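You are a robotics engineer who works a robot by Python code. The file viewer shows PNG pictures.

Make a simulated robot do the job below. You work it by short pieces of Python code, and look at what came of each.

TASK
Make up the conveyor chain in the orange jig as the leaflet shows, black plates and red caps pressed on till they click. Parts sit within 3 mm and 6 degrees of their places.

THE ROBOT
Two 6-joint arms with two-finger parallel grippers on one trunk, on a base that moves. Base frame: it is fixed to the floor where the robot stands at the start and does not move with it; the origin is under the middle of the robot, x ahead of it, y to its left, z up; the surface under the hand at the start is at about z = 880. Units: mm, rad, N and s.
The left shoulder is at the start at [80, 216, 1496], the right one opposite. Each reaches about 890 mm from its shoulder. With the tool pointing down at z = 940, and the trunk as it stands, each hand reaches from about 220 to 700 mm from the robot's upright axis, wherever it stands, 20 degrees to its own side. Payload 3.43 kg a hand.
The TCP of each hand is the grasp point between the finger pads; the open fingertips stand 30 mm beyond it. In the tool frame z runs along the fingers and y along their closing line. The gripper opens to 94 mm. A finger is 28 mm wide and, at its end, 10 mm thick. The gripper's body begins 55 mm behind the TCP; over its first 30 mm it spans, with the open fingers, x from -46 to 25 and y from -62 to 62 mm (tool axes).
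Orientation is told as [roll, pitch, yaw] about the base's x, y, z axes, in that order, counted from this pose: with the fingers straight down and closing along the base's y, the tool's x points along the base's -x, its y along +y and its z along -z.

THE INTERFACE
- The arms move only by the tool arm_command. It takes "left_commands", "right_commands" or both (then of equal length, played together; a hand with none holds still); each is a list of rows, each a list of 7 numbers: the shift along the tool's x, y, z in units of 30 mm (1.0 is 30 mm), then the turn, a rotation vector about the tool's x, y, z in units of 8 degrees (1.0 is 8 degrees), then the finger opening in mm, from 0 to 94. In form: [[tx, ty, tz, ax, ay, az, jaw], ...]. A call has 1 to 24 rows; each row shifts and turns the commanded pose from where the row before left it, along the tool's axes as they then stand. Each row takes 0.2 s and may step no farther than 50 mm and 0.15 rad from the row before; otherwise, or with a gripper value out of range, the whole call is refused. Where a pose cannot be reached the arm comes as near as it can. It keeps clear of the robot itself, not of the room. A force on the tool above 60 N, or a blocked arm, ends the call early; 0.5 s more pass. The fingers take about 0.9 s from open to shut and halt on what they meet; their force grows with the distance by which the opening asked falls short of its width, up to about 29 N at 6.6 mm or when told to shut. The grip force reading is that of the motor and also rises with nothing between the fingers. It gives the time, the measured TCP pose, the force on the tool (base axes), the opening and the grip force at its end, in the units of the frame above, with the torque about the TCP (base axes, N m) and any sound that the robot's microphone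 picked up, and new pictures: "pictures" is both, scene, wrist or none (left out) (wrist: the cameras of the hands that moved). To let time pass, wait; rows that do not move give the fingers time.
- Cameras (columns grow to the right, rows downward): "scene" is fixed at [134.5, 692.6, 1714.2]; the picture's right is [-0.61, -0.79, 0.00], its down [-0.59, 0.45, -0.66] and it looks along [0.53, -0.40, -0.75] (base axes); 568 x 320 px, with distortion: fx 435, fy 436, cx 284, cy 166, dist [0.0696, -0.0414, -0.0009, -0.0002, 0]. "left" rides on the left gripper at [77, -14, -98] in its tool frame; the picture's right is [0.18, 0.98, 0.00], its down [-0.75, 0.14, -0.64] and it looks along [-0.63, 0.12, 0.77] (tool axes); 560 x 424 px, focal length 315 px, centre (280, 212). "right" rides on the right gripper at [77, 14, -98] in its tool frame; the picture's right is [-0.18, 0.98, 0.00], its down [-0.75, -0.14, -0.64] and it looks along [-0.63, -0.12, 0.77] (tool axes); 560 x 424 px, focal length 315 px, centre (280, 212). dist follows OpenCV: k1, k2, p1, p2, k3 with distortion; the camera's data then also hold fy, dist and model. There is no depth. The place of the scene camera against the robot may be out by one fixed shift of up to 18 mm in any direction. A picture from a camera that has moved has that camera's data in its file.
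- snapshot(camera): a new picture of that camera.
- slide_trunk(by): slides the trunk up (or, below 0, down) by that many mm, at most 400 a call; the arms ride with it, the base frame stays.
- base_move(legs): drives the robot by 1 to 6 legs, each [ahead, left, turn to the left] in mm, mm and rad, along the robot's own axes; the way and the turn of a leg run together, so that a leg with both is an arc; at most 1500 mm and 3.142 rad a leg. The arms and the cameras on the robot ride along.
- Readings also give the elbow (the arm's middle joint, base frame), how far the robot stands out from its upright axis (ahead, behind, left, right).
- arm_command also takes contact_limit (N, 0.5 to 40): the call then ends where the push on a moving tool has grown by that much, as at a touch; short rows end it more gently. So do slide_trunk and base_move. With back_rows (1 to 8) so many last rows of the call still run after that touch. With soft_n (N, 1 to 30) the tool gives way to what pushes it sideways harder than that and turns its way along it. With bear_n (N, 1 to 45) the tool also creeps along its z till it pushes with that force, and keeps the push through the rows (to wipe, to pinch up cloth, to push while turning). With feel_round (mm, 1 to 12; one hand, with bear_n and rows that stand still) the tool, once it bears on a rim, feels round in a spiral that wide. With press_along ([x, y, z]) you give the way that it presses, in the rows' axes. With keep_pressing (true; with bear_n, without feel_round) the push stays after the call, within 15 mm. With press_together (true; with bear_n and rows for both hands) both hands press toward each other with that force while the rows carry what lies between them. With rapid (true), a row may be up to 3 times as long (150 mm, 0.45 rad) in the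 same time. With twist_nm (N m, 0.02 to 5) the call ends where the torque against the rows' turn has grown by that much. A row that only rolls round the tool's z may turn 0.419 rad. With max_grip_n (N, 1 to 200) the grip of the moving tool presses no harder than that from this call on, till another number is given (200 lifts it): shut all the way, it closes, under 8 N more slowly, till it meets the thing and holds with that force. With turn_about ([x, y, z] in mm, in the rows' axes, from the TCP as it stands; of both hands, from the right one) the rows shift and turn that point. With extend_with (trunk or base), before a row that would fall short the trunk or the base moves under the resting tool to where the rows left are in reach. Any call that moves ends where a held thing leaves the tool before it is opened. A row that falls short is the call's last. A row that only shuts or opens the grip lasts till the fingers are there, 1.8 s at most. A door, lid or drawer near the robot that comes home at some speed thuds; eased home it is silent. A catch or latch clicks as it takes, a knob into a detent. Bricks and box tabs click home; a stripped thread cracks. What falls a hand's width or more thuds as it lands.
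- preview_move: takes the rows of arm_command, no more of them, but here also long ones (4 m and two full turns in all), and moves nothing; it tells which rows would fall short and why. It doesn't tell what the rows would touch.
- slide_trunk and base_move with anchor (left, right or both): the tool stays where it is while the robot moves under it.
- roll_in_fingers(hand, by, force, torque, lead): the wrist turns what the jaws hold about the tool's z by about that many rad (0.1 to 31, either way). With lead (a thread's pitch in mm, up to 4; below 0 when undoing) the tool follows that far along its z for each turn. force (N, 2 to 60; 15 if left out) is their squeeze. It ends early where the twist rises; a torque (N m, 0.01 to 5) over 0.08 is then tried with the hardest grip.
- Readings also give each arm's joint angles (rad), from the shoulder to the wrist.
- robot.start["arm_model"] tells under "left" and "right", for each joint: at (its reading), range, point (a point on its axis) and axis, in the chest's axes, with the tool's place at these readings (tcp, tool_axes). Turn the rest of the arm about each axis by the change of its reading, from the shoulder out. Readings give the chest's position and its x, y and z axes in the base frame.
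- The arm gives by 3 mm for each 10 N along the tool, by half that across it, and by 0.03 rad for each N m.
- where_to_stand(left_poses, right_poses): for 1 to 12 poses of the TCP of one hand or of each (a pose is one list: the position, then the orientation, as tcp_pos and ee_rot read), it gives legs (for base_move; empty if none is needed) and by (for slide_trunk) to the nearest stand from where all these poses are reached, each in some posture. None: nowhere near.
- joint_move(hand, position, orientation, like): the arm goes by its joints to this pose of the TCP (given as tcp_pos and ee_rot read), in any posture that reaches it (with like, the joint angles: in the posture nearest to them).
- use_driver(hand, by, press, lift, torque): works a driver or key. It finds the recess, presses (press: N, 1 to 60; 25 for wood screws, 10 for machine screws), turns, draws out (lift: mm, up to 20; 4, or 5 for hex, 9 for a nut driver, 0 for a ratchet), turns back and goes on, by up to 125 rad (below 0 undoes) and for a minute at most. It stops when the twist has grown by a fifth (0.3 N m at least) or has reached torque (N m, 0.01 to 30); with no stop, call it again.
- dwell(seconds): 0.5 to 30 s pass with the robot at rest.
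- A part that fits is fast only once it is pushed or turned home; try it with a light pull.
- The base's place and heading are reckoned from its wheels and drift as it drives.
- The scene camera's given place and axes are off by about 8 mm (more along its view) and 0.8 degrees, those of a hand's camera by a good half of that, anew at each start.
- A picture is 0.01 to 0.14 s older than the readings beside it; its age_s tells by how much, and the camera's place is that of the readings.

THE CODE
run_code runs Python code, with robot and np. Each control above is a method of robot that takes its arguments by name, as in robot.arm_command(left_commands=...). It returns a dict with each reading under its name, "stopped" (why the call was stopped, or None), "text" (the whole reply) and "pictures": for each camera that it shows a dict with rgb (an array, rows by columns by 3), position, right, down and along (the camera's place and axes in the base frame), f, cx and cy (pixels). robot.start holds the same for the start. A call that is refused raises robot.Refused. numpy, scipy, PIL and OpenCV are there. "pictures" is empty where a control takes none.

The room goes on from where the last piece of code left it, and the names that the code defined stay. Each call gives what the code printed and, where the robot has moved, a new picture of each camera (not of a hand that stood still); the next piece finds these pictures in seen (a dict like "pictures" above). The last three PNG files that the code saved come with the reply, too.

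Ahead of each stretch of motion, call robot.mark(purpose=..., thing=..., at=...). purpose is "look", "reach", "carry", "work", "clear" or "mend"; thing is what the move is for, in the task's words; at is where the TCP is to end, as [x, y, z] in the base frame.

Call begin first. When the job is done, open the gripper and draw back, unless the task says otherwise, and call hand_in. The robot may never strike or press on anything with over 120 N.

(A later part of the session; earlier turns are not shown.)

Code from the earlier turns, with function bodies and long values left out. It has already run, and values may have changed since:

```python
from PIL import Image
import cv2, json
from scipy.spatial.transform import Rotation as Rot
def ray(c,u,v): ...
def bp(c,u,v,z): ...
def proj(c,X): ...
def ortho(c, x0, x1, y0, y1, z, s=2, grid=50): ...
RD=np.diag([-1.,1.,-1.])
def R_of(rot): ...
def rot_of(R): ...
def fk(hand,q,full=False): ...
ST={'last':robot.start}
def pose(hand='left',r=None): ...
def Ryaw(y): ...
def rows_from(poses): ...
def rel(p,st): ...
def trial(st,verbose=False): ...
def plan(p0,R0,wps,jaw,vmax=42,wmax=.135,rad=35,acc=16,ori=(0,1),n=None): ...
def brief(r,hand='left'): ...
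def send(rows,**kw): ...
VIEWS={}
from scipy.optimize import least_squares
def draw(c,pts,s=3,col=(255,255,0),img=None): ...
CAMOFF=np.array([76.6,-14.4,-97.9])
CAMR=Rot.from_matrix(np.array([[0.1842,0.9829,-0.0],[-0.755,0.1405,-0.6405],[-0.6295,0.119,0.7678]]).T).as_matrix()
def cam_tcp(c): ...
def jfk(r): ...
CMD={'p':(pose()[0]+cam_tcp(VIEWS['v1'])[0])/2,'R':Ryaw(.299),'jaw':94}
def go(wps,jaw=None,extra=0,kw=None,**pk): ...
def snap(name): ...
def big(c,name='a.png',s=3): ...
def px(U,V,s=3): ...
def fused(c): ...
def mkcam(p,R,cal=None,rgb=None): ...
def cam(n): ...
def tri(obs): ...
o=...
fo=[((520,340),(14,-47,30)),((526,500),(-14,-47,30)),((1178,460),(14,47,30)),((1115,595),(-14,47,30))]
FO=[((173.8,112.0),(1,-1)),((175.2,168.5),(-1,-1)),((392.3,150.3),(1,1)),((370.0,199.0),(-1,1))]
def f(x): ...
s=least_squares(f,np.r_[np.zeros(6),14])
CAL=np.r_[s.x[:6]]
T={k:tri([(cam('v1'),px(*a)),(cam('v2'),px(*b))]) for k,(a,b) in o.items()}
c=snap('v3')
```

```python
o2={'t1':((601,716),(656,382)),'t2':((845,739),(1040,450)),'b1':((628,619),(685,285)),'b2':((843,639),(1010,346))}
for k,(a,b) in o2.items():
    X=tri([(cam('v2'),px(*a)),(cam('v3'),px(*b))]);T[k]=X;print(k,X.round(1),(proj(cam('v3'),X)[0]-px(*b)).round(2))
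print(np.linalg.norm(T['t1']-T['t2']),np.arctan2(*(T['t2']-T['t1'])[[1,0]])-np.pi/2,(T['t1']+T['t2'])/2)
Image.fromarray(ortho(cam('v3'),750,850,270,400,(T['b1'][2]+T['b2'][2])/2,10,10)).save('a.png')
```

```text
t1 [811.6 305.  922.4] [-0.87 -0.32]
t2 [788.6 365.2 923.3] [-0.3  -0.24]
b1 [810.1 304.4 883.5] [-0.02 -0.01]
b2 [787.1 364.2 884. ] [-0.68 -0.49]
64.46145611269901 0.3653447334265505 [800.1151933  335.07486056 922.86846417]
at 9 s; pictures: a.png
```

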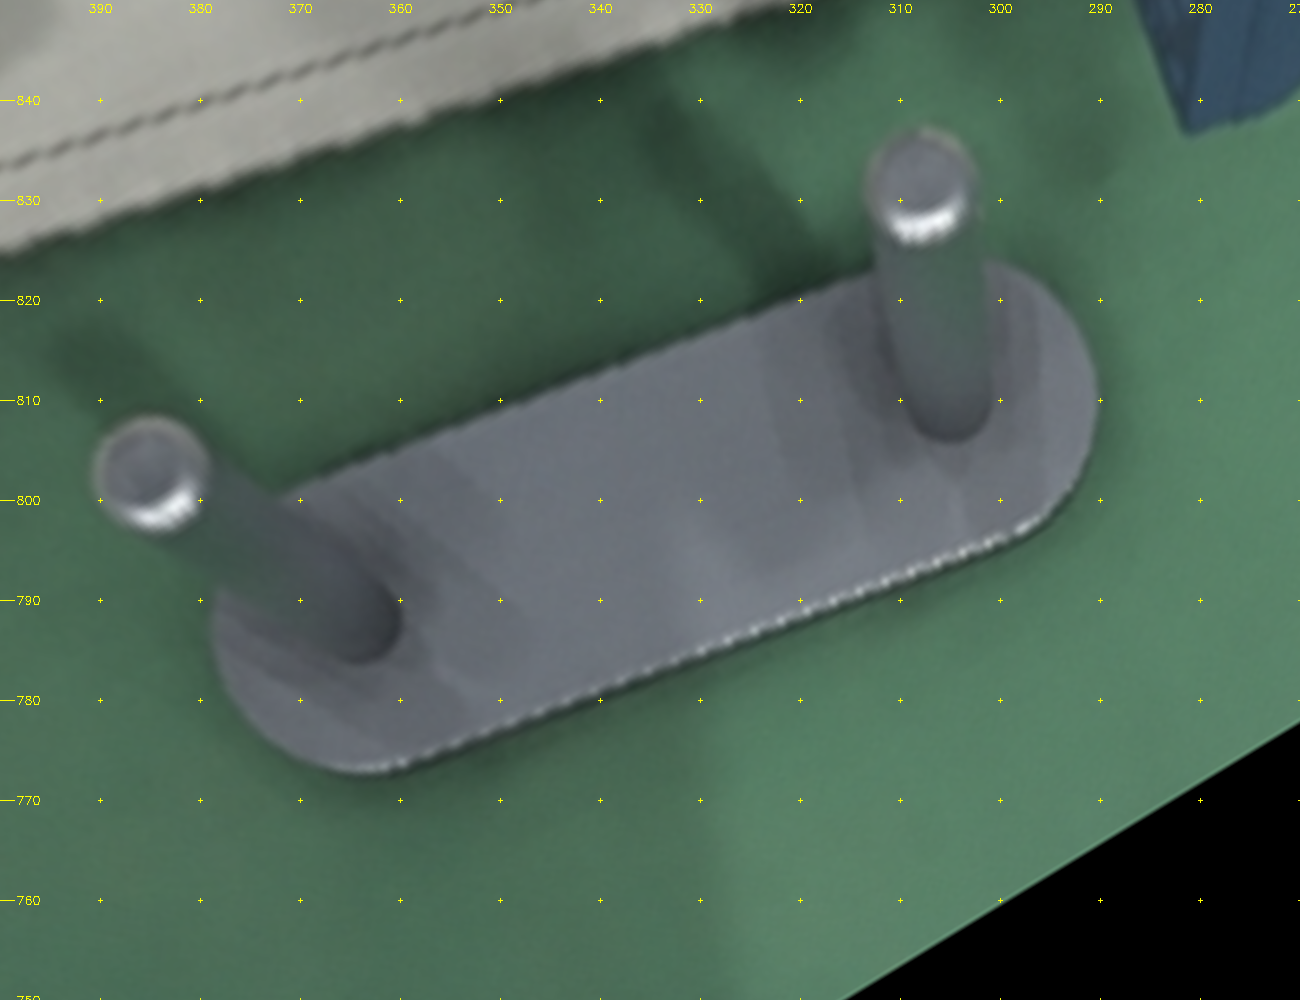

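```python
def sync(c=None,w=1.):
    if c is None: L=[pose(),jfk(ST['last'])];p=np.mean([a for a,_ in L],0);R=Rot.from_matrix([b for _,b in L]).mean().as_matrix()
    else: p,R=c.get('fit',fused(c))
    CMD['p']=CMD['p']+(p-CMD['p'])*w
    CMD['R']=CMD['R']@Rot.from_rotvec(w*Rot.from_matrix(CMD['R'].T@R).as_rotvec()).as_matrix()
def grip(j,**kw):
    r=send([[0,0,0,0,0,0,j]],**kw);CMD['jaw']=j;return r
sync(VIEWS['v3'])
go([([799,334.6,922],Ryaw(.365))],jaw=86,vmax=20,acc=10)
grip(0)
c=snap('g1');big(c)
```

```text
t 10.1 stop None pos [800.0, 335.2, 922.0] rot [0.0, 0.0, 0.362] F [-0.5, -0.2, -0.2] T [0.0, 0.02, -0.02] open 86.0 grip 0.0 chest z 1494.5
   >> left joints allow a turn about the tool's z of: [3.142, -2.618]
t 11.6 stop None pos [798.8, 334.6, 922.9] rot [0.001, 0.0, 0.362] F [0.7, -1.3, 0.3] T [0.0, -0.01, 0.02] open 71.8 grip 29.0 chest z 1494.5
   >> left joints allow a turn about the tool's z of: [3.142, -2.618]
   cmd [799.  334.6 922. ] [0.    0.    0.365]
   tcp [798.8 334.6 922.9] [0.001 0.    0.362]
   cam [798.5 336.1 923.4] [-3.000e-04 -1.500e-03  3.601e-01]
   jfk [797.6 336.3 921.8] [ 0.0021 -0.0007  0.3615]
at 12 s; pictures: scene, left, a.png
```

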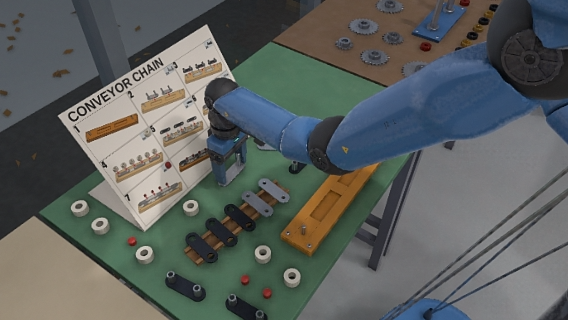

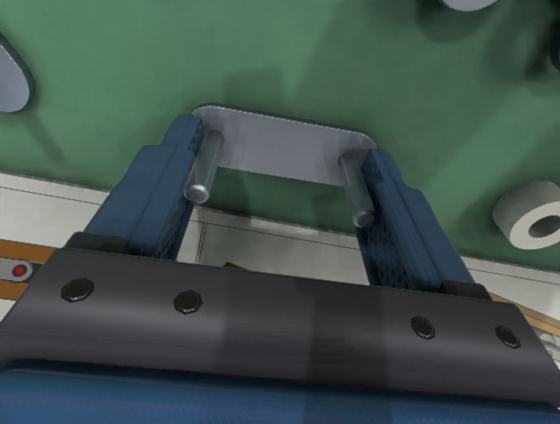

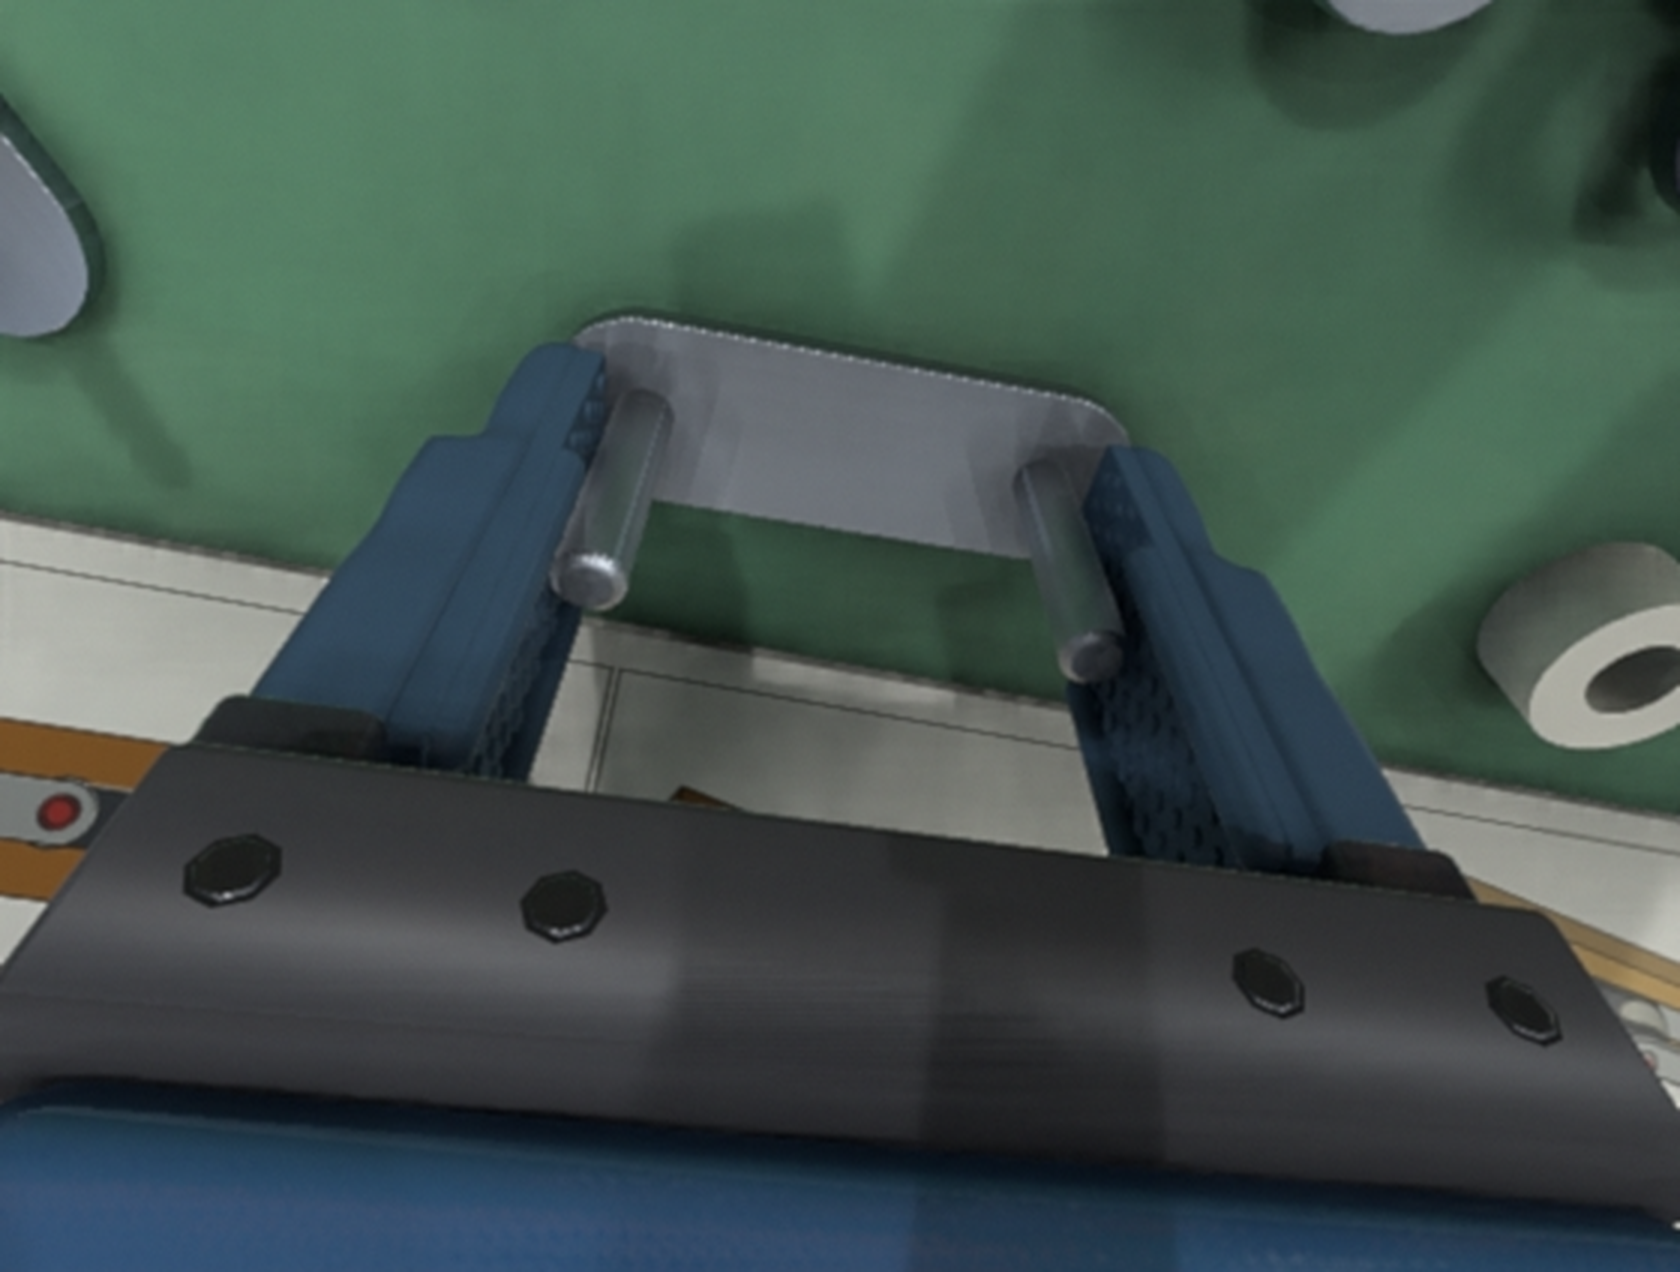

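```python
c=cam('v1')
for z in (890,895,900):
    a,b=bp(c,*px(309,93),z),bp(c,*px(785,184),z);d=bp(c,*px(806,14),z);print(z,a.round(1),b.round(1),np.linalg.norm(a-b).round(1),np.linalg.norm(d-b).round(1),np.arctan2(*(b-a)[[1,0]])-np.pi/2,((a+d)/2).round(1))
a,b=bp(c,*px(309,93),895),bp(c,*px(785,184),895);d=bp(c,*px(806,14),895)
PK=(a+d)/2;TH=np.arctan2(*(b-a)[[1,0]])-np.pi/2
eu=np.array([np.cos(TH),np.sin(TH),0]);ev=np.array([-np.sin(TH),np.cos(TH),0])
h=PK+eu*14;h[2]=972
robot.mark(purpose='carry',thing='first grey pin link',at=[float(PK[0]),float(PK[1]),935])
sync(VIEWS['g1'],.5)
go([[799,334.6,985],h+eu*30+[0,0,12],(h,Ryaw(TH))],rad=35)
c=snap('h1');big(c)
```

```text
890 [603.7 176.9 890. ] [574.  270.5 890. ] 98.3 31.4 0.3072223720724505 [574.  218.8 890. ]
895 [601.8 178.6 895. ] [572.8 270.2 895. ] 96.0 30.6 0.30722237207244985 [572.7 219.6 895. ]
900 [599.9 180.4 900. ] [571.5 269.8 900. ] 93.8 29.9 0.30722237207244874 [571.5 220.5 900. ]
t 14.0 stop None pos [587.7, 225.7, 972.8] rot [-0.003, -0.001, 0.308] F [0.5, 0.4, -1.6] T [0.01, 0.02, 0.01] open 71.8 grip 29.3 chest z 1494.5
   >> left joints allow a turn about the tool's z of: [3.316, -2.443]
   cmd [586.1 223.9 972. ] [0.     0.     0.3072]
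   tcp [587.7 225.7 972.8] [-0.003 -0.001  0.308]
   cam [586.2 224.2 973.9] [-0.0061 -0.0031  0.3076]
   jfk [586.1 225.7 971.6] [-2.100e-03 -1.000e-04  3.072e-01]
at 14 s; pictures: scene, left, a.png
```

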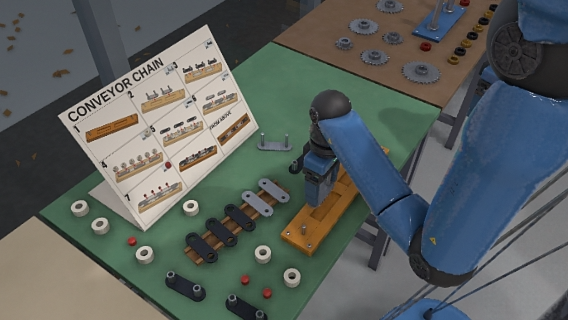

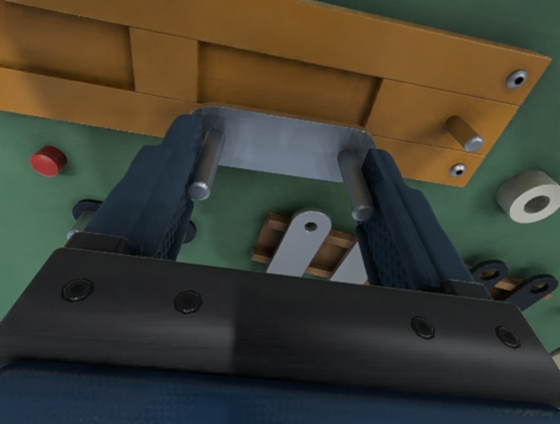

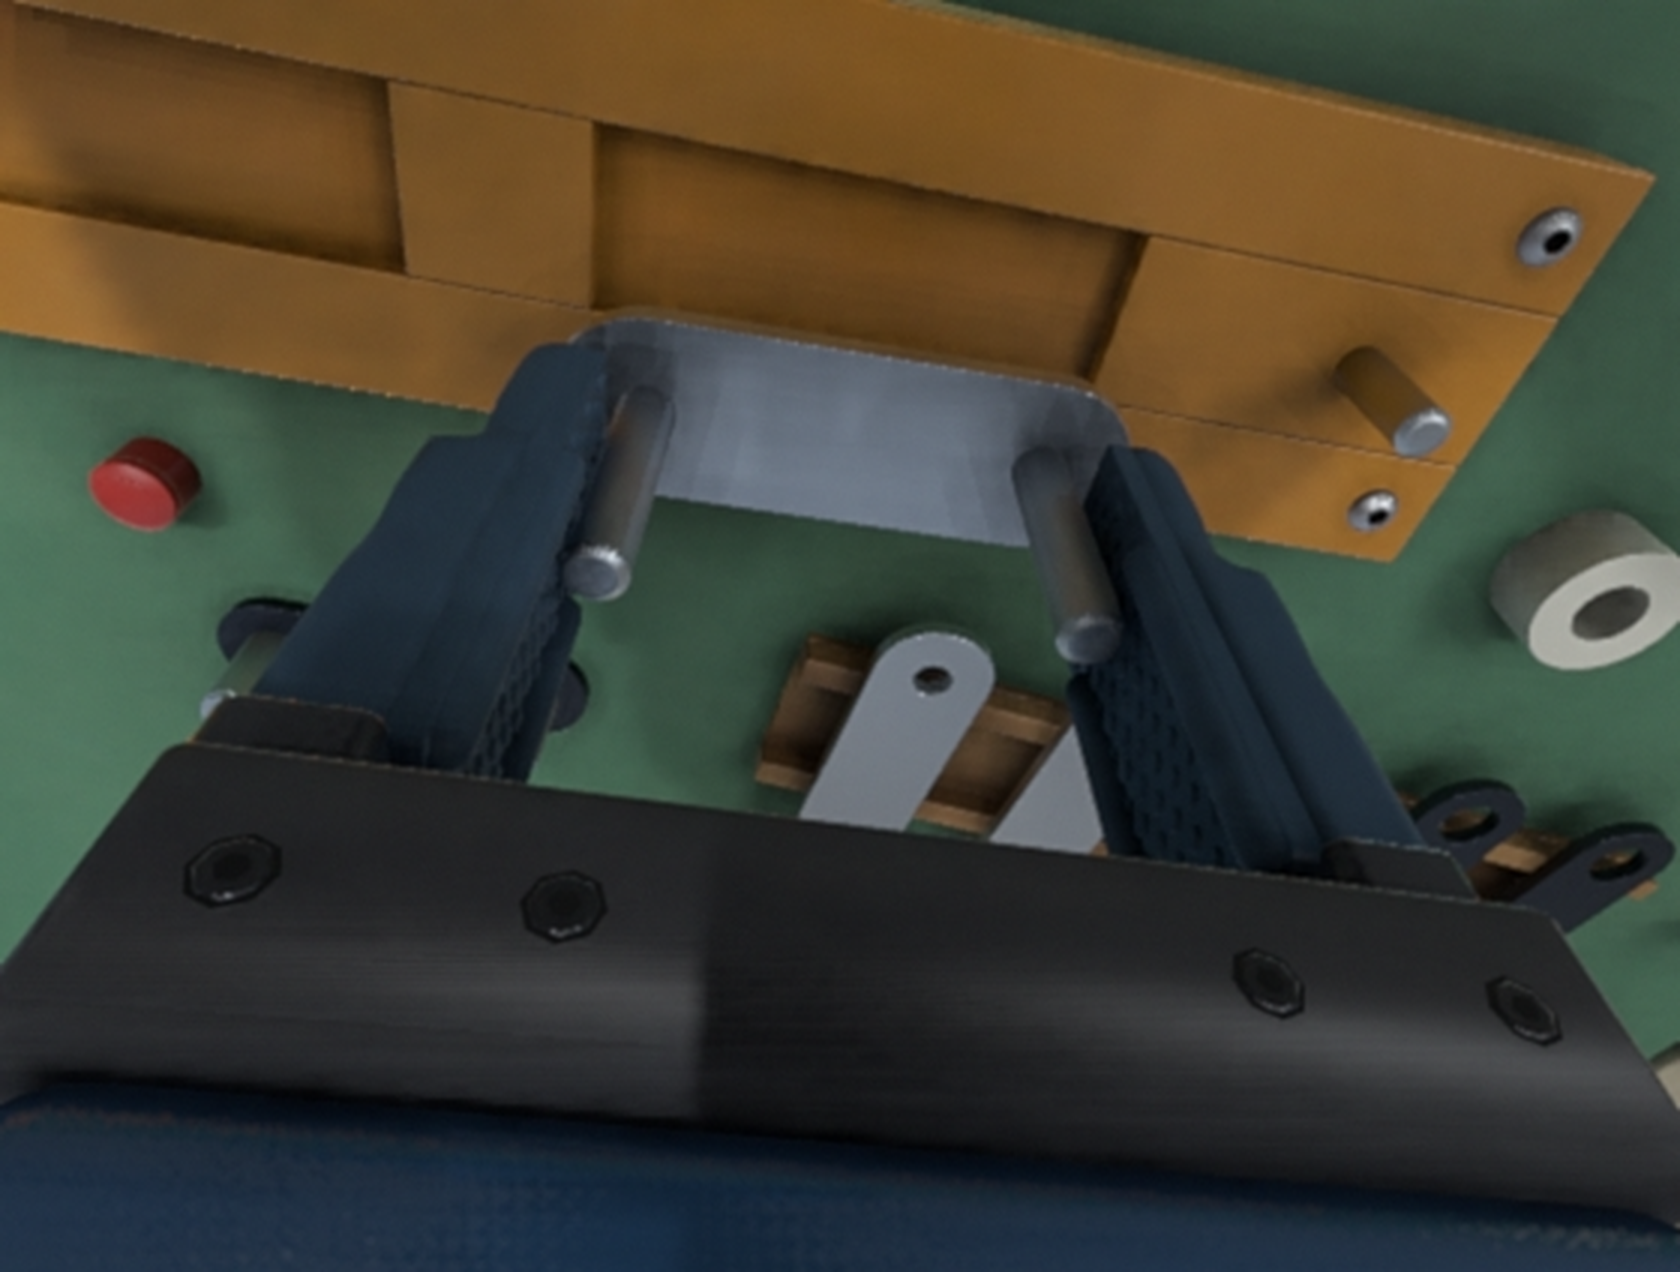

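```python
def crop(c,u0,v0,w,h,s=6,gain=1.5):
    a=np.clip(c['rgb'][v0:v0+h,u0:u0+w].astype(float)*gain,0,255).astype(np.uint8)
    return cv2.resize(a,None,fx=s,fy=s,interpolation=cv2.INTER_CUBIC)
Image.fromarray(np.vstack([crop(VIEWS['g1'],170,95,230,140),crop(VIEWS['h1'],170,95,230,140)])).save('a.png')
o3={'cfar':((1104,356),(1392,561)),'sfar':((1072,303),(1375,513)),'snear':((1171,13),(1556,240)),'pin':((1046,184),(1421,432)),'pkLn':((806,14),(1149,236)),'pkRf':((309,93),(592,308)),'pk2f':((138,62),(405,274)),'ln':((1197,93),(1556,318)),'lf':((1140,253),(1456,466)),'g1n':((702,491),(932,679))}
for k,(a,b) in o3.items():
    X=tri([(cam('v1'),px(*a)),(cam('h1'),px(*b))]);T[k]=X;print(k,X.round(1),(proj(cam('h1'),X)[0]-px(*b)).round(2))
```

```text
cfar [571.4 352.8 896.6] [ 0.04 -0.04]
sfar [564.  337.5 899.2] [-0.17  0.18]
snear [511.  320.4 900.3] [-0.49  0.54]
pin [543.2 310.5 923.2] [-0.15  0.17]
pkLn [543.2 260.6 897.9] [-0.13  0.19]
pkRf [599.4 180.7 900.6] [-0.21  0.3 ]
pk2f [610.6 149.4 897.5] [-0.1   0.12]
ln [519.3 334.6 897.8] [ 0.17 -0.18]
lf [548.7 344.8 897.2] [-0.02  0.02]
g1n [649.8 283.3 896.1] [-0.14  0.17]
at 14 s; pictures: a.png
```

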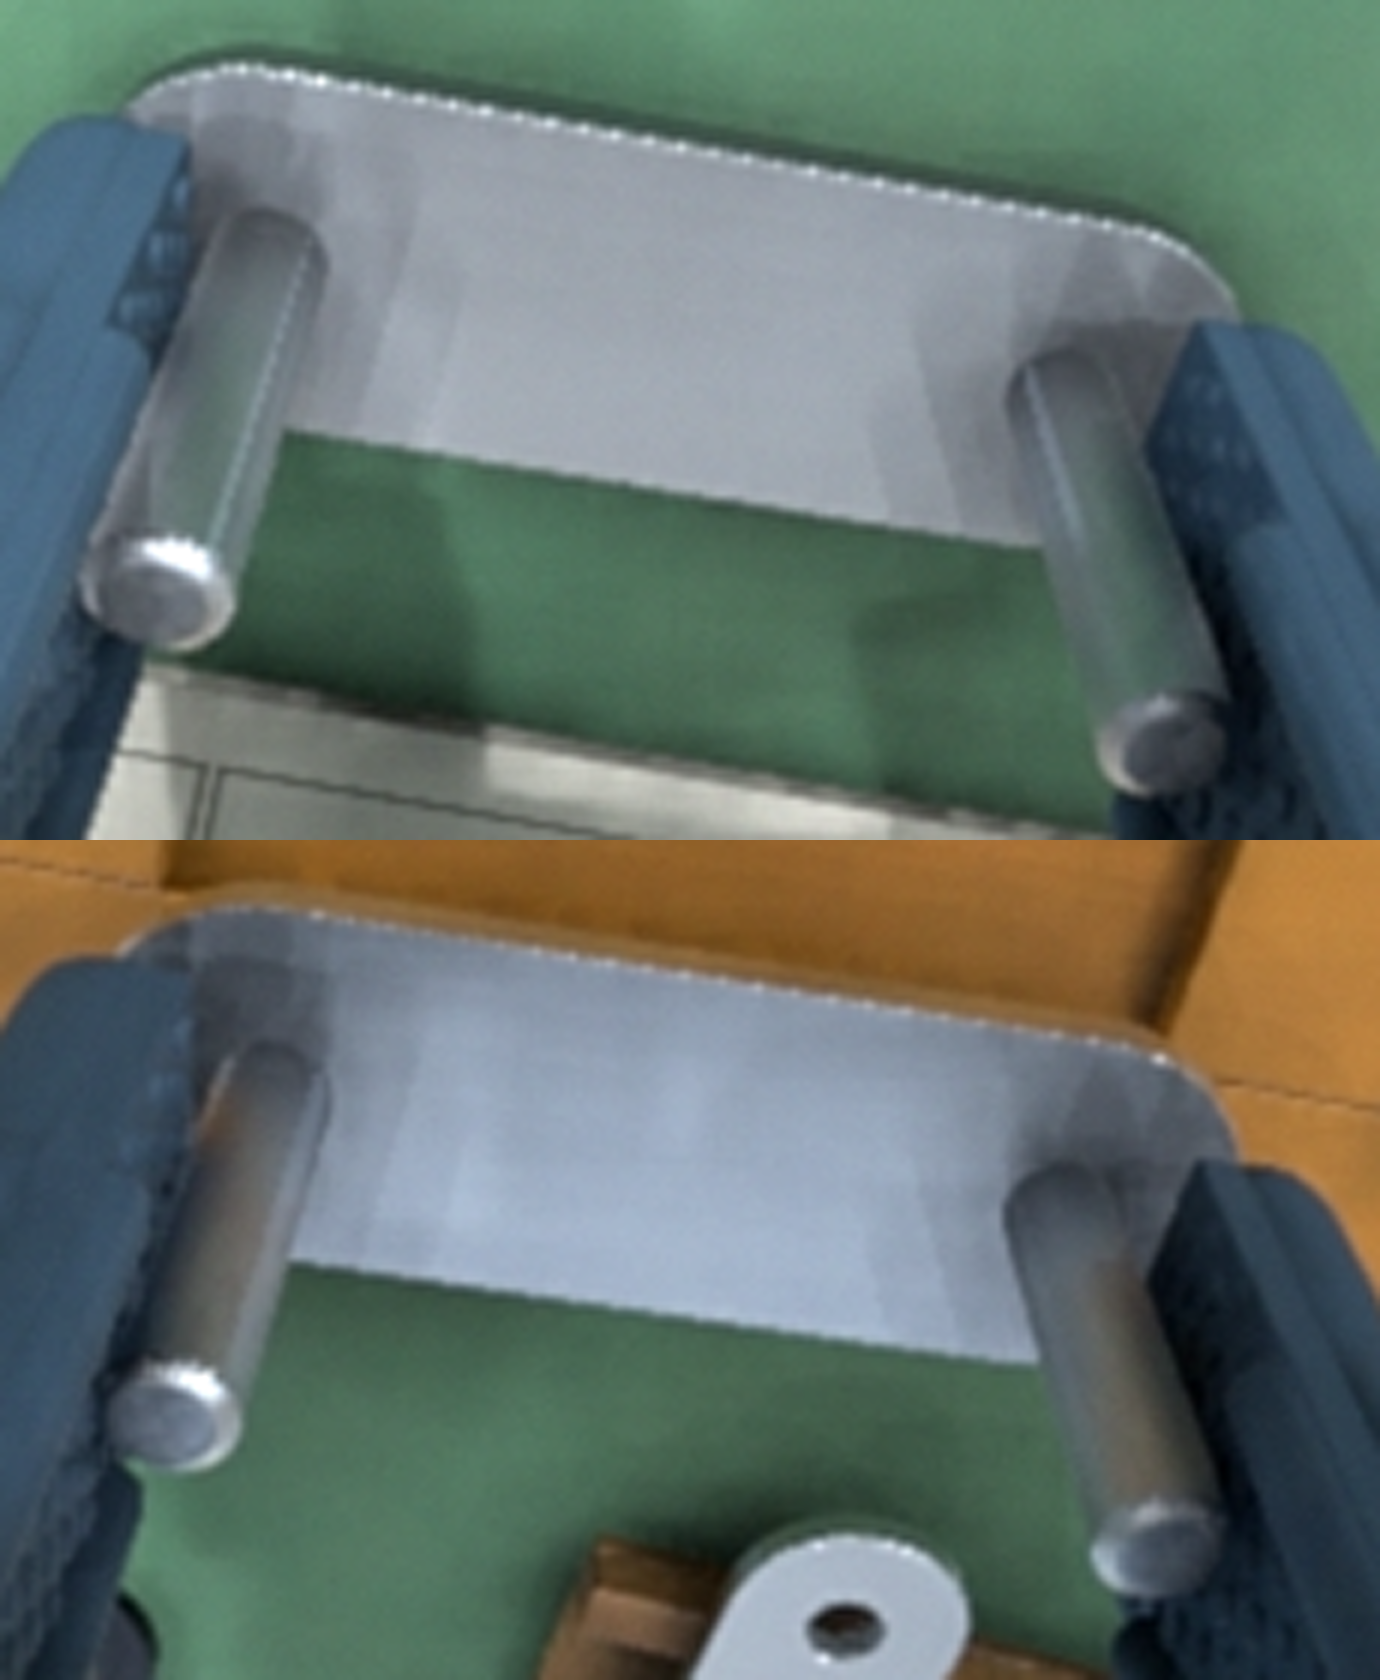

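```python
from scipy.ndimage import map_coordinates, gaussian_filter
def toolcam(rgb=None): return mkcam(np.zeros(3),np.eye(3),rgb=rgb)
_masks={}
def gmask(o):
    k=round(o*2)
    if k in _masks: return _masks[k]
    m=np.zeros((424,560),np.uint8);c=toolcam()
    for s in(-1,1):
        for (xw,y1,z0,z1) in((14,10.5,12,30),(17,16,-45,14)):
            P=np.array([[x,s*(o/2+y),z] for x in(-xw,xw) for y in(0,y1) for z in(z0,z1)])
            cv2.fillConvexPoly(m,cv2.convexHull(np.round(proj(c,P)).astype(np.int32)),1)
    cv2.fillPoly(m,[np.array([[0,222],[80,226],[82,248],[478,296],[480,282],[559,288],[559,423],[0,423]])],1)
    m=cv2.dilate(m,np.ones((5,5),np.uint8));_masks[k]=m;return m
def prep(v):
    if 'sm' not in v: v['sm']=[gaussian_filter(np.sqrt(v['rgb'][...,i].astype(float)+8)*16,.6) for i in range(3)]
    return v['sm']
def find_edges(v,uv,tn,R,thr=3.,mask=None,pol=None):
    n=np.stack([-tn[:,1],tn[:,0]],1);n/=np.linalg.norm(n,axis=1,keepdims=True)+1e-12
    t=np.stack([n[:,1],-n[:,0]],1);s=np.arange(-R-.5,R+.51,.25);sm=prep(v);prof=0
    for d in(-1,0,1):
        Q=uv[:,None]+s[None,:,None]*n[:,None]+d*.8*t[:,None]
        prof=prof+np.stack([map_coordinates(ch,[Q[...,1],Q[...,0]],order=1,mode='nearest') for ch in sm],-1)/3
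    g=prof[:,4:]-prof[:,:-4];ss=s[2:-2]
    G=np.linalg.norm(g,axis=-1) if pol is None else g@np.array(pol)/np.linalg.norm(pol)
    G=gaussian_filter(G,(0,1.2));W=G*(1-.35*(ss/R)**2);i=np.clip(W.argmax(1),1,len(ss)-2);a=np.arange(len(i))
    for _ in range(3):
        i=np.clip(i+(G[a,i+1]>G[a,i]).astype(int)-(G[a,i-1]>G[a,i]).astype(int),1,len(ss)-2)
    y0,y1,y2=G[a,i-1],G[a,i],G[a,i+1];off=ss[i]+.25*np.clip((y0-y2)/(2*(y0-2*y1+y2)-1e-9),-1,1)
    E=uv+off[:,None]*n;ok=(y1>thr)&(y1>=y0)&(y1>=y2)&(E[:,0]>2)&(E[:,0]<557)&(E[:,1]>2)&(E[:,1]<421)
    m=gmask(v['open']) if mask is None else mask
    for Q in(E,uv): ok&=m[np.clip(Q[:,1].round().astype(int),0,423),np.clip(Q[:,0].round().astype(int),0,559)]==0
    return E,n,ok
def arc(c,r,a0=0,a1=2*np.pi,n=24):
    a=a0+(a1-a0)*(np.arange(n)+.5)/n
    return np.array(c)+r*np.stack([np.cos(a),np.sin(a),0*a],1),np.stack([-np.sin(a),np.cos(a),0*a],1)
def seg(a,b,n=12):
    a=np.array(a,float);b=np.array(b,float);t=(np.arange(n)+.5)/n
    return a+t[:,None]*(b-a),np.tile((b-a)/np.linalg.norm(b-a),(n,1))
def cat(L): return np.vstack([a for a,_ in L]),np.vstack([b for _,b in L])
def stadium(p,r,z=0,n=18):
    return cat([arc([p/2,0,z],r,-np.pi/2,np.pi/2,n),seg([p/2,r,z],[-p/2,r,z],n+6),arc([-p/2,0,z],r,np.pi/2,1.5*np.pi,n),seg([-p/2,-r,z],[p/2,-r,z],n+6)])
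def cyl(c,r,z0,z1,C,top='far',base=True,sides=True,n=12):
    d=np.array(C[:2])-c[:2];a=np.arctan2(d[1],d[0]);b=np.arccos(min(.99,r/np.linalg.norm(d)));L=[]
    if sides:
        for s in(-1,1):
            q=np.array(c[:2])+r*np.array([np.cos(a+s*b),np.sin(a+s*b)]);L.append(seg([*q,z0],[*q,z1],n*2//3))
    if base: L.append(arc([c[0],c[1],z0],r,a-b,a+b,n))
    if top: L.append(arc([c[0],c[1],z1],r,a+b,a+2*np.pi-b,n))
    if top=='all': L.append(arc([c[0],c[1],z1],r,a-b,a+b,n))
    return cat(L)
def place(model,t,R,C):
    P,Tn=model(R.T@(C-t));return P@R.T+t,Tn@R.T
def Rz(a): return Rot.from_rotvec([0,0,a]).as_matrix()
def icp(x0,terms,prior=None,Rs=(5,3,2,1.5),thr=3.,fs=.4):
    """terms: list of (view, fn(x)->(camera,P,T))"""
    x=np.array(x0,float)
    for R in Rs:
        ob=[]
        for v,fn in terms:
            c,P,Tn=fn(x);uv=proj(c,P);ob.append(find_edges(v,uv,proj(c,P+Tn*.1)-uv,R,thr,mask=v.get('mask')))
        def res(x):
            o=[]
            for (v,fn),(E,n,ok) in zip(terms,ob):
                c,P,_=fn(x);d=((proj(c,P[ok])-E[ok])*n[ok]).sum(1) if ok.any() else np.zeros(0)
                f=max(fs,R/5);o.append(np.sign(d)*np.sqrt(np.log1p((d/f)**2))*.6)
            if prior: o.append(prior(x))
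            return np.concatenate(o)
        s=least_squares(res,x,x_scale='jac',max_nfev=15);x=s.x
    icp.ob=ob;icp.s=s
    icp.sd=np.sqrt(np.diag(np.linalg.pinv(s.jac.T@s.jac)))
    return x
def show(x,terms,v,box=None,s=5,gain=1.3):
    u0,v0,w,h=box or (0,0,560,300);o=crop(v,u0,v0,w,h,s,gain)
    for (vv,fn),(E,n,ok) in zip(terms,icp.ob):
        if vv is not v: continue
        c,P,_=fn(x)
        for q,k in zip(proj(c,P),ok): cv2.circle(o,(int((q[0]-u0+.5)*s),int((q[1]-v0+.5)*s)),1,(255,255,0) if k else (255,0,255),-1)
    return o
D=dict(p=63.8,r=14.4,rp=4.4,hp=38.5)
def pinlink(d): return lambda C:cat([stadium(d['p'],d['r']),cyl(np.array([d['p']/2,0]),d['rp'],0,d['hp'],C),cyl(np.array([-d['p']/2,0]),d['rp'],0,d['hp'],C)])
RH=RD@Rz(np.pi/2)   # part frame (x along, z up) in the tool frame when gripped end to end
def dd(x): return dict(p=x[0],r=x[1],rp=x[2],hp=x[3])
def t_world(n,i):
    c=cam(n);return VIEWS[n],lambda x:(c,*place(pinlink(dd(x)),x[i:i+3],Rz(x[i+3]),c['position']))
def t_hand(n,i):
    c=toolcam();return VIEWS[n],lambda x:(c,*place(pinlink(dd(x)),x[i:i+3],Rot.from_rotvec(x[i+3:i+6]).as_matrix()@RH,c['position']))
terms=[t_world('v2',4),t_world('v3',4),t_hand('g1',8),t_hand('h1',14)]
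x0=np.r_[63.8,14.4,4.4,38.5, 798.9,334.5,883.5,.365+np.pi/2, 0,0,38.5,0,0,0, 0,0,38.5,0,0,0]
x=icp(x0,terms,prior=lambda x:np.r_[(x[0]-63.75)/.2,x[11:13]/.01])
print(x[:4].round(2),x[4:8].round(3),'\n',x[8:14].round(3),'\n',x[14:].round(3),icp.sd.round(3))
Image.fromarray(np.vstack([show(x,terms,VIEWS[n],b,6) for n,b in(('v3',(170,55,230,110)),('g1',(170,95,230,140)),('h1',(170,95,230,140)))])).save('a.png')
```

```text
[63.82 15.3   4.36 43.91] [799.863 335.076 880.509   1.929] 
 [-7.8200e-01  4.7800e-01  4.1282e+01  1.0000e-03 -0.0000e+00  3.0000e-03] 
 [-1.1470e+00  5.5600e-01  4.4366e+01 -2.0000e-03 -5.0000e-03 -2.1000e-02] [0.108 0.044 0.044 0.238 0.103 0.073 0.232 0.002 0.199 0.091 0.38  0.004
 0.005 0.003 0.198 0.089 0.383 0.005 0.006 0.003]
at 14 s; pictures: none, as the robot has not moved
```

View /workdir/runs/start0/a.png

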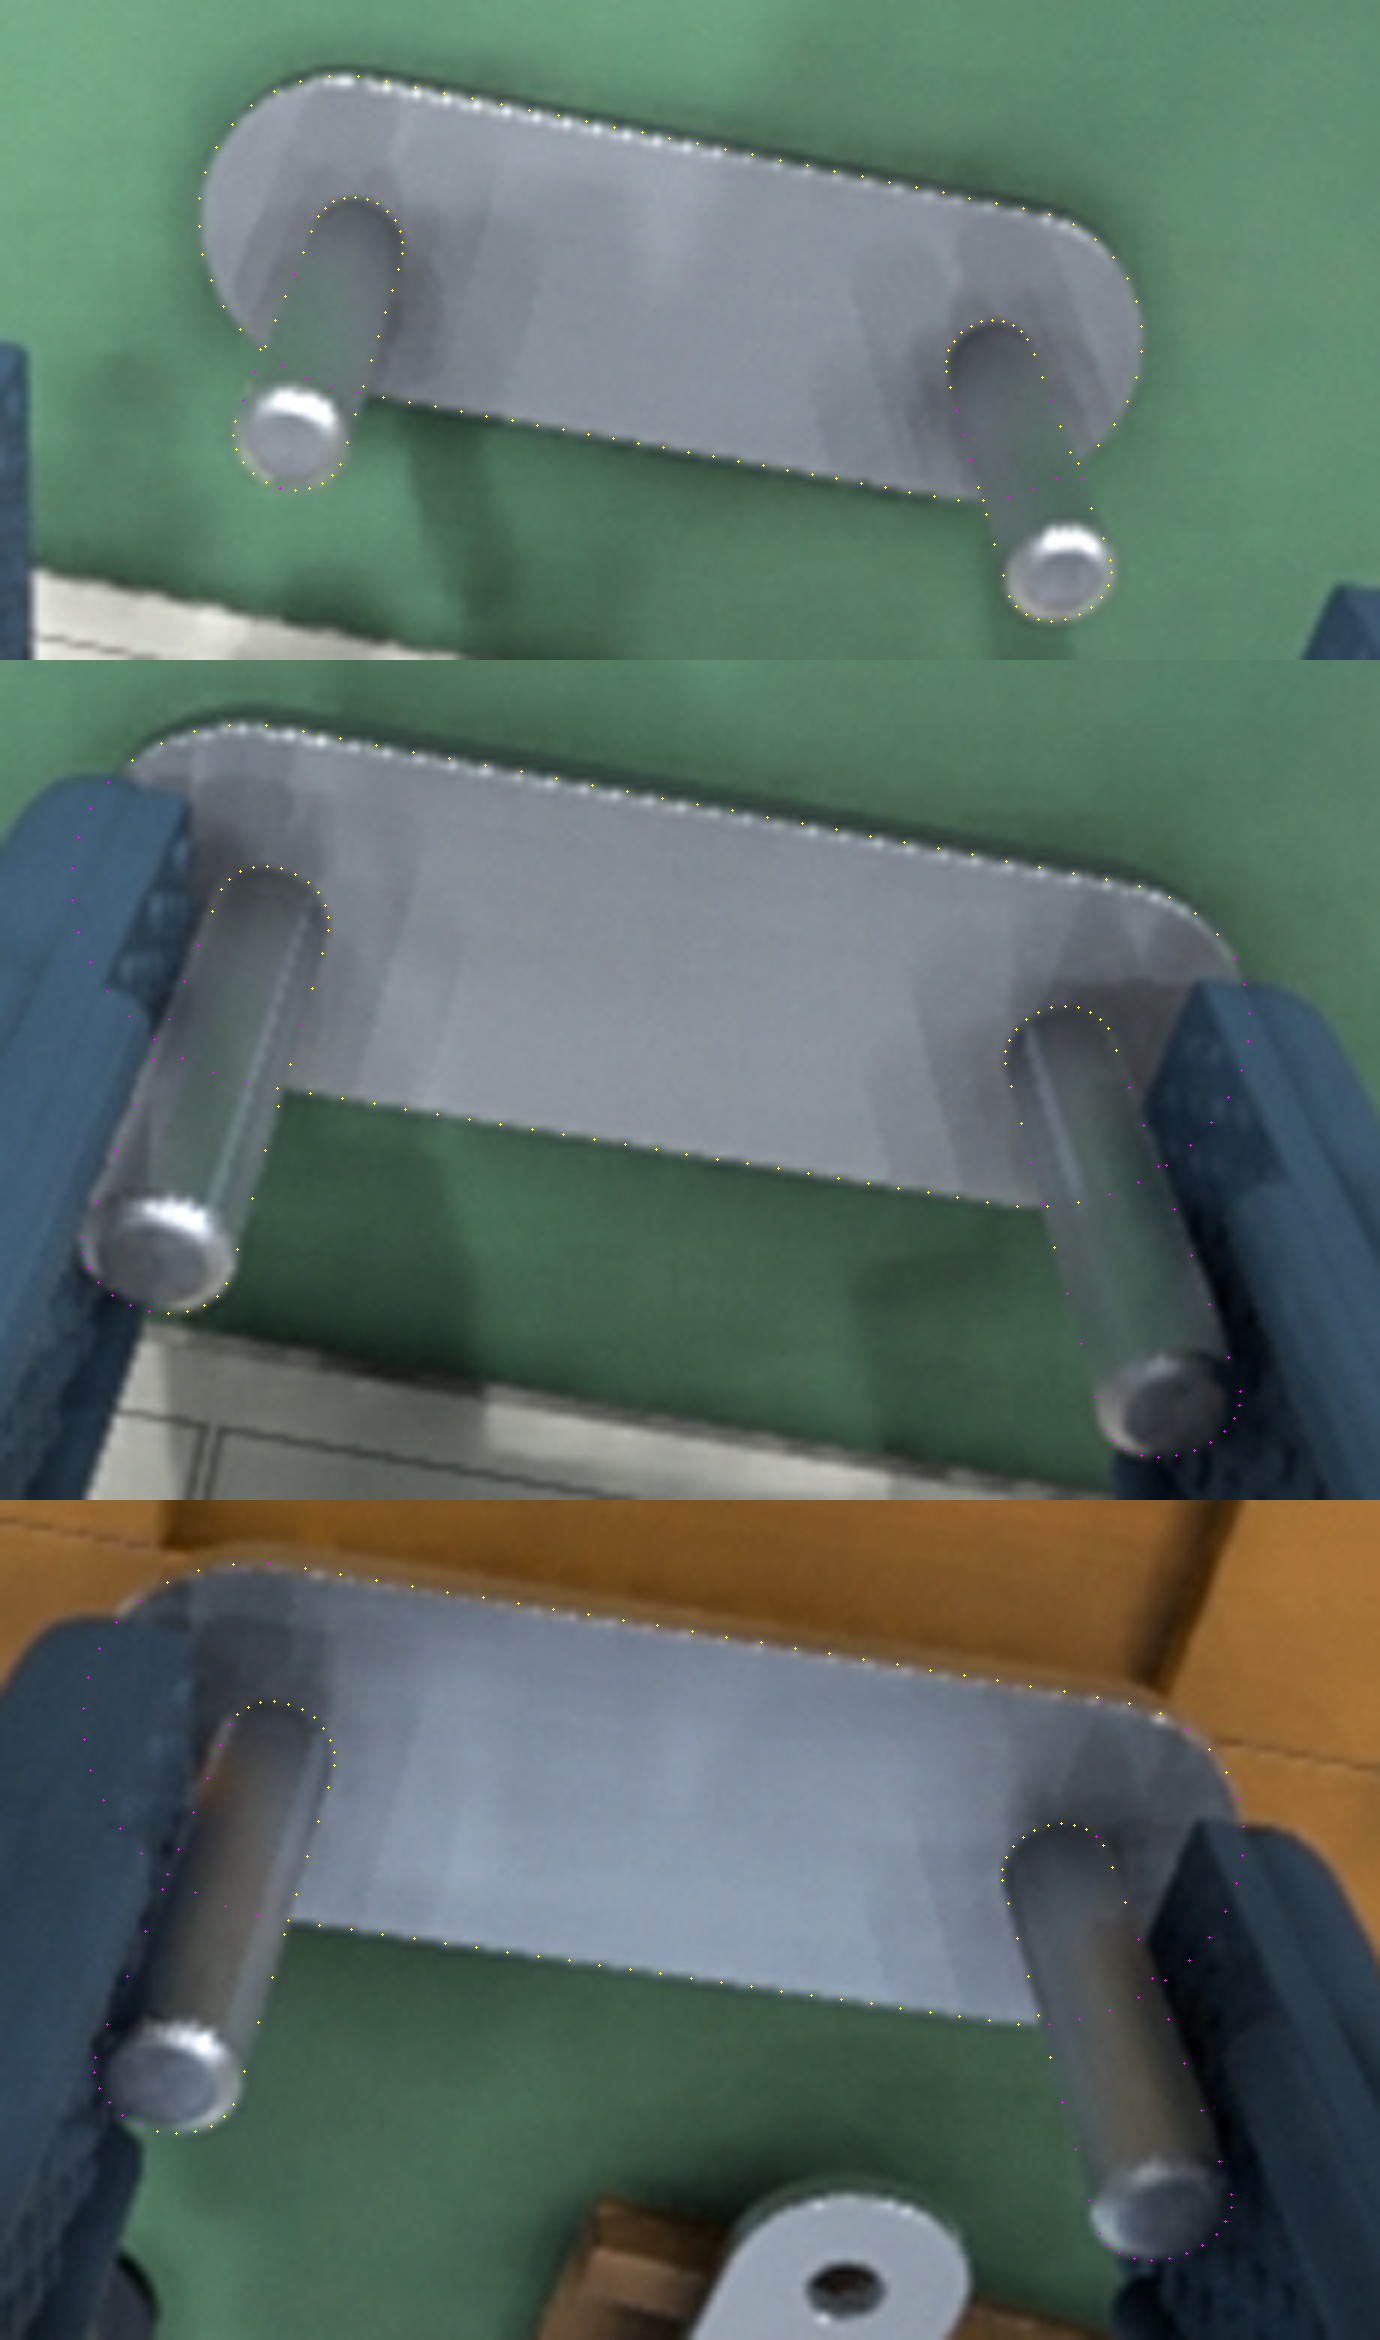

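```python
def rect(cx,L,W,z=0,n=20,m=8,inset=1.5):
    a,b=cx-L/2,cx+L/2;w=W/2;i=inset
    return cat([seg([a+i,-w,z],[b-i,-w,z],n),seg([b,-w+i,z],[b,w-i,z],m),seg([b-i,w,z],[a+i,w,z],n),seg([a,w-i,z],[a,-w+i,z],m)])
def jigm(d,pockets=(1,-1),pins=True):
    def f(C):
        L=[rect(0,d['L'],d['W'],0,90,20)]+[rect(s*d['p'],d['Lp'],d['Wp']) for s in pockets]
        if pins: L+=[cyl(np.array([s*2.5*d['p'],0]),d['rp'],0,d['hj'],C) for s in(1,-1)]
        return cat(L)
    return f
def vcam(n,d):
    p,R=fused(VIEWS[n]);return mkcam(p+d[:3],Rot.from_rotvec(d[3:]).as_matrix()@R)
def addmask(v,polys):
    m=gmask(v['open']).copy()
    for P in polys: cv2.fillConvexPoly(m,cv2.convexHull(np.round(P).astype(np.int32)),1)
    v['mask']=m
xh=x[14:20].copy();D=dict(p=63.8,r=15.2,rp=4.35,hp=43.9)
P,_=stadium(D['p'],D['r']+3,-0);addmask(VIEWS['h1'],[proj(toolcam(),P@RH.T+xh[:3]+[1.5,0,1.5])])
def jd(x): return dict(p=x[4],L=x[5],W=x[6],Lp=x[7],Wp=x[8],rp=4.35,hj=x[9])
def t_jig(n,i):
    def fn(x):
        c=vcam(n,x[i:i+6]);return (c,*place(jigm(jd(x)),x[:3],Rz(x[3]),c['position']))
    return VIEWS[n],fn
cj=T['pin']-ev*2.5*63.8
x0=np.r_[cj[0],cj[1],897.5,TH+np.pi/2,63.8,2*(2.5*63.8+(T['lf']-T['pin'])@ev),80,95.5,31,25,np.zeros(12)]
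terms=[t_jig('v1',10),t_jig('h1',16)]
SP=np.array([.5,.5,.5,.0012,.0012,.0012])
x=icp(x0,terms,prior=lambda x:np.r_[(x[4]-63.8)/.15,x[10:16]/SP,x[16:22]/SP],Rs=(7,5,3,2,1.5))
print(x[:10].round(3),x[10:16].round(4),x[16:].round(4),icp.sd[:10].round(3))
Image.fromarray(np.vstack([show(x,terms,VIEWS[n],(0,0,560,200),3) for n in('v1','h1')])).save('jig1.png')
```

```text
[591.602 159.602 895.957   1.878  63.739 381.374  80.36   95.097  31.343
  26.372] [-2.20e-02  4.52e-01 -1.77e-02 -0.00e+00 -2.00e-04  5.00e-04] [ 2.23e-02 -4.52e-01  1.77e-02  2.00e-04  2.00e-04 -5.00e-04] [0.412 0.396 0.587 0.001 0.144 0.913 0.22  0.258 0.129 0.257]
at 14 s; pictures: jig1.png
```

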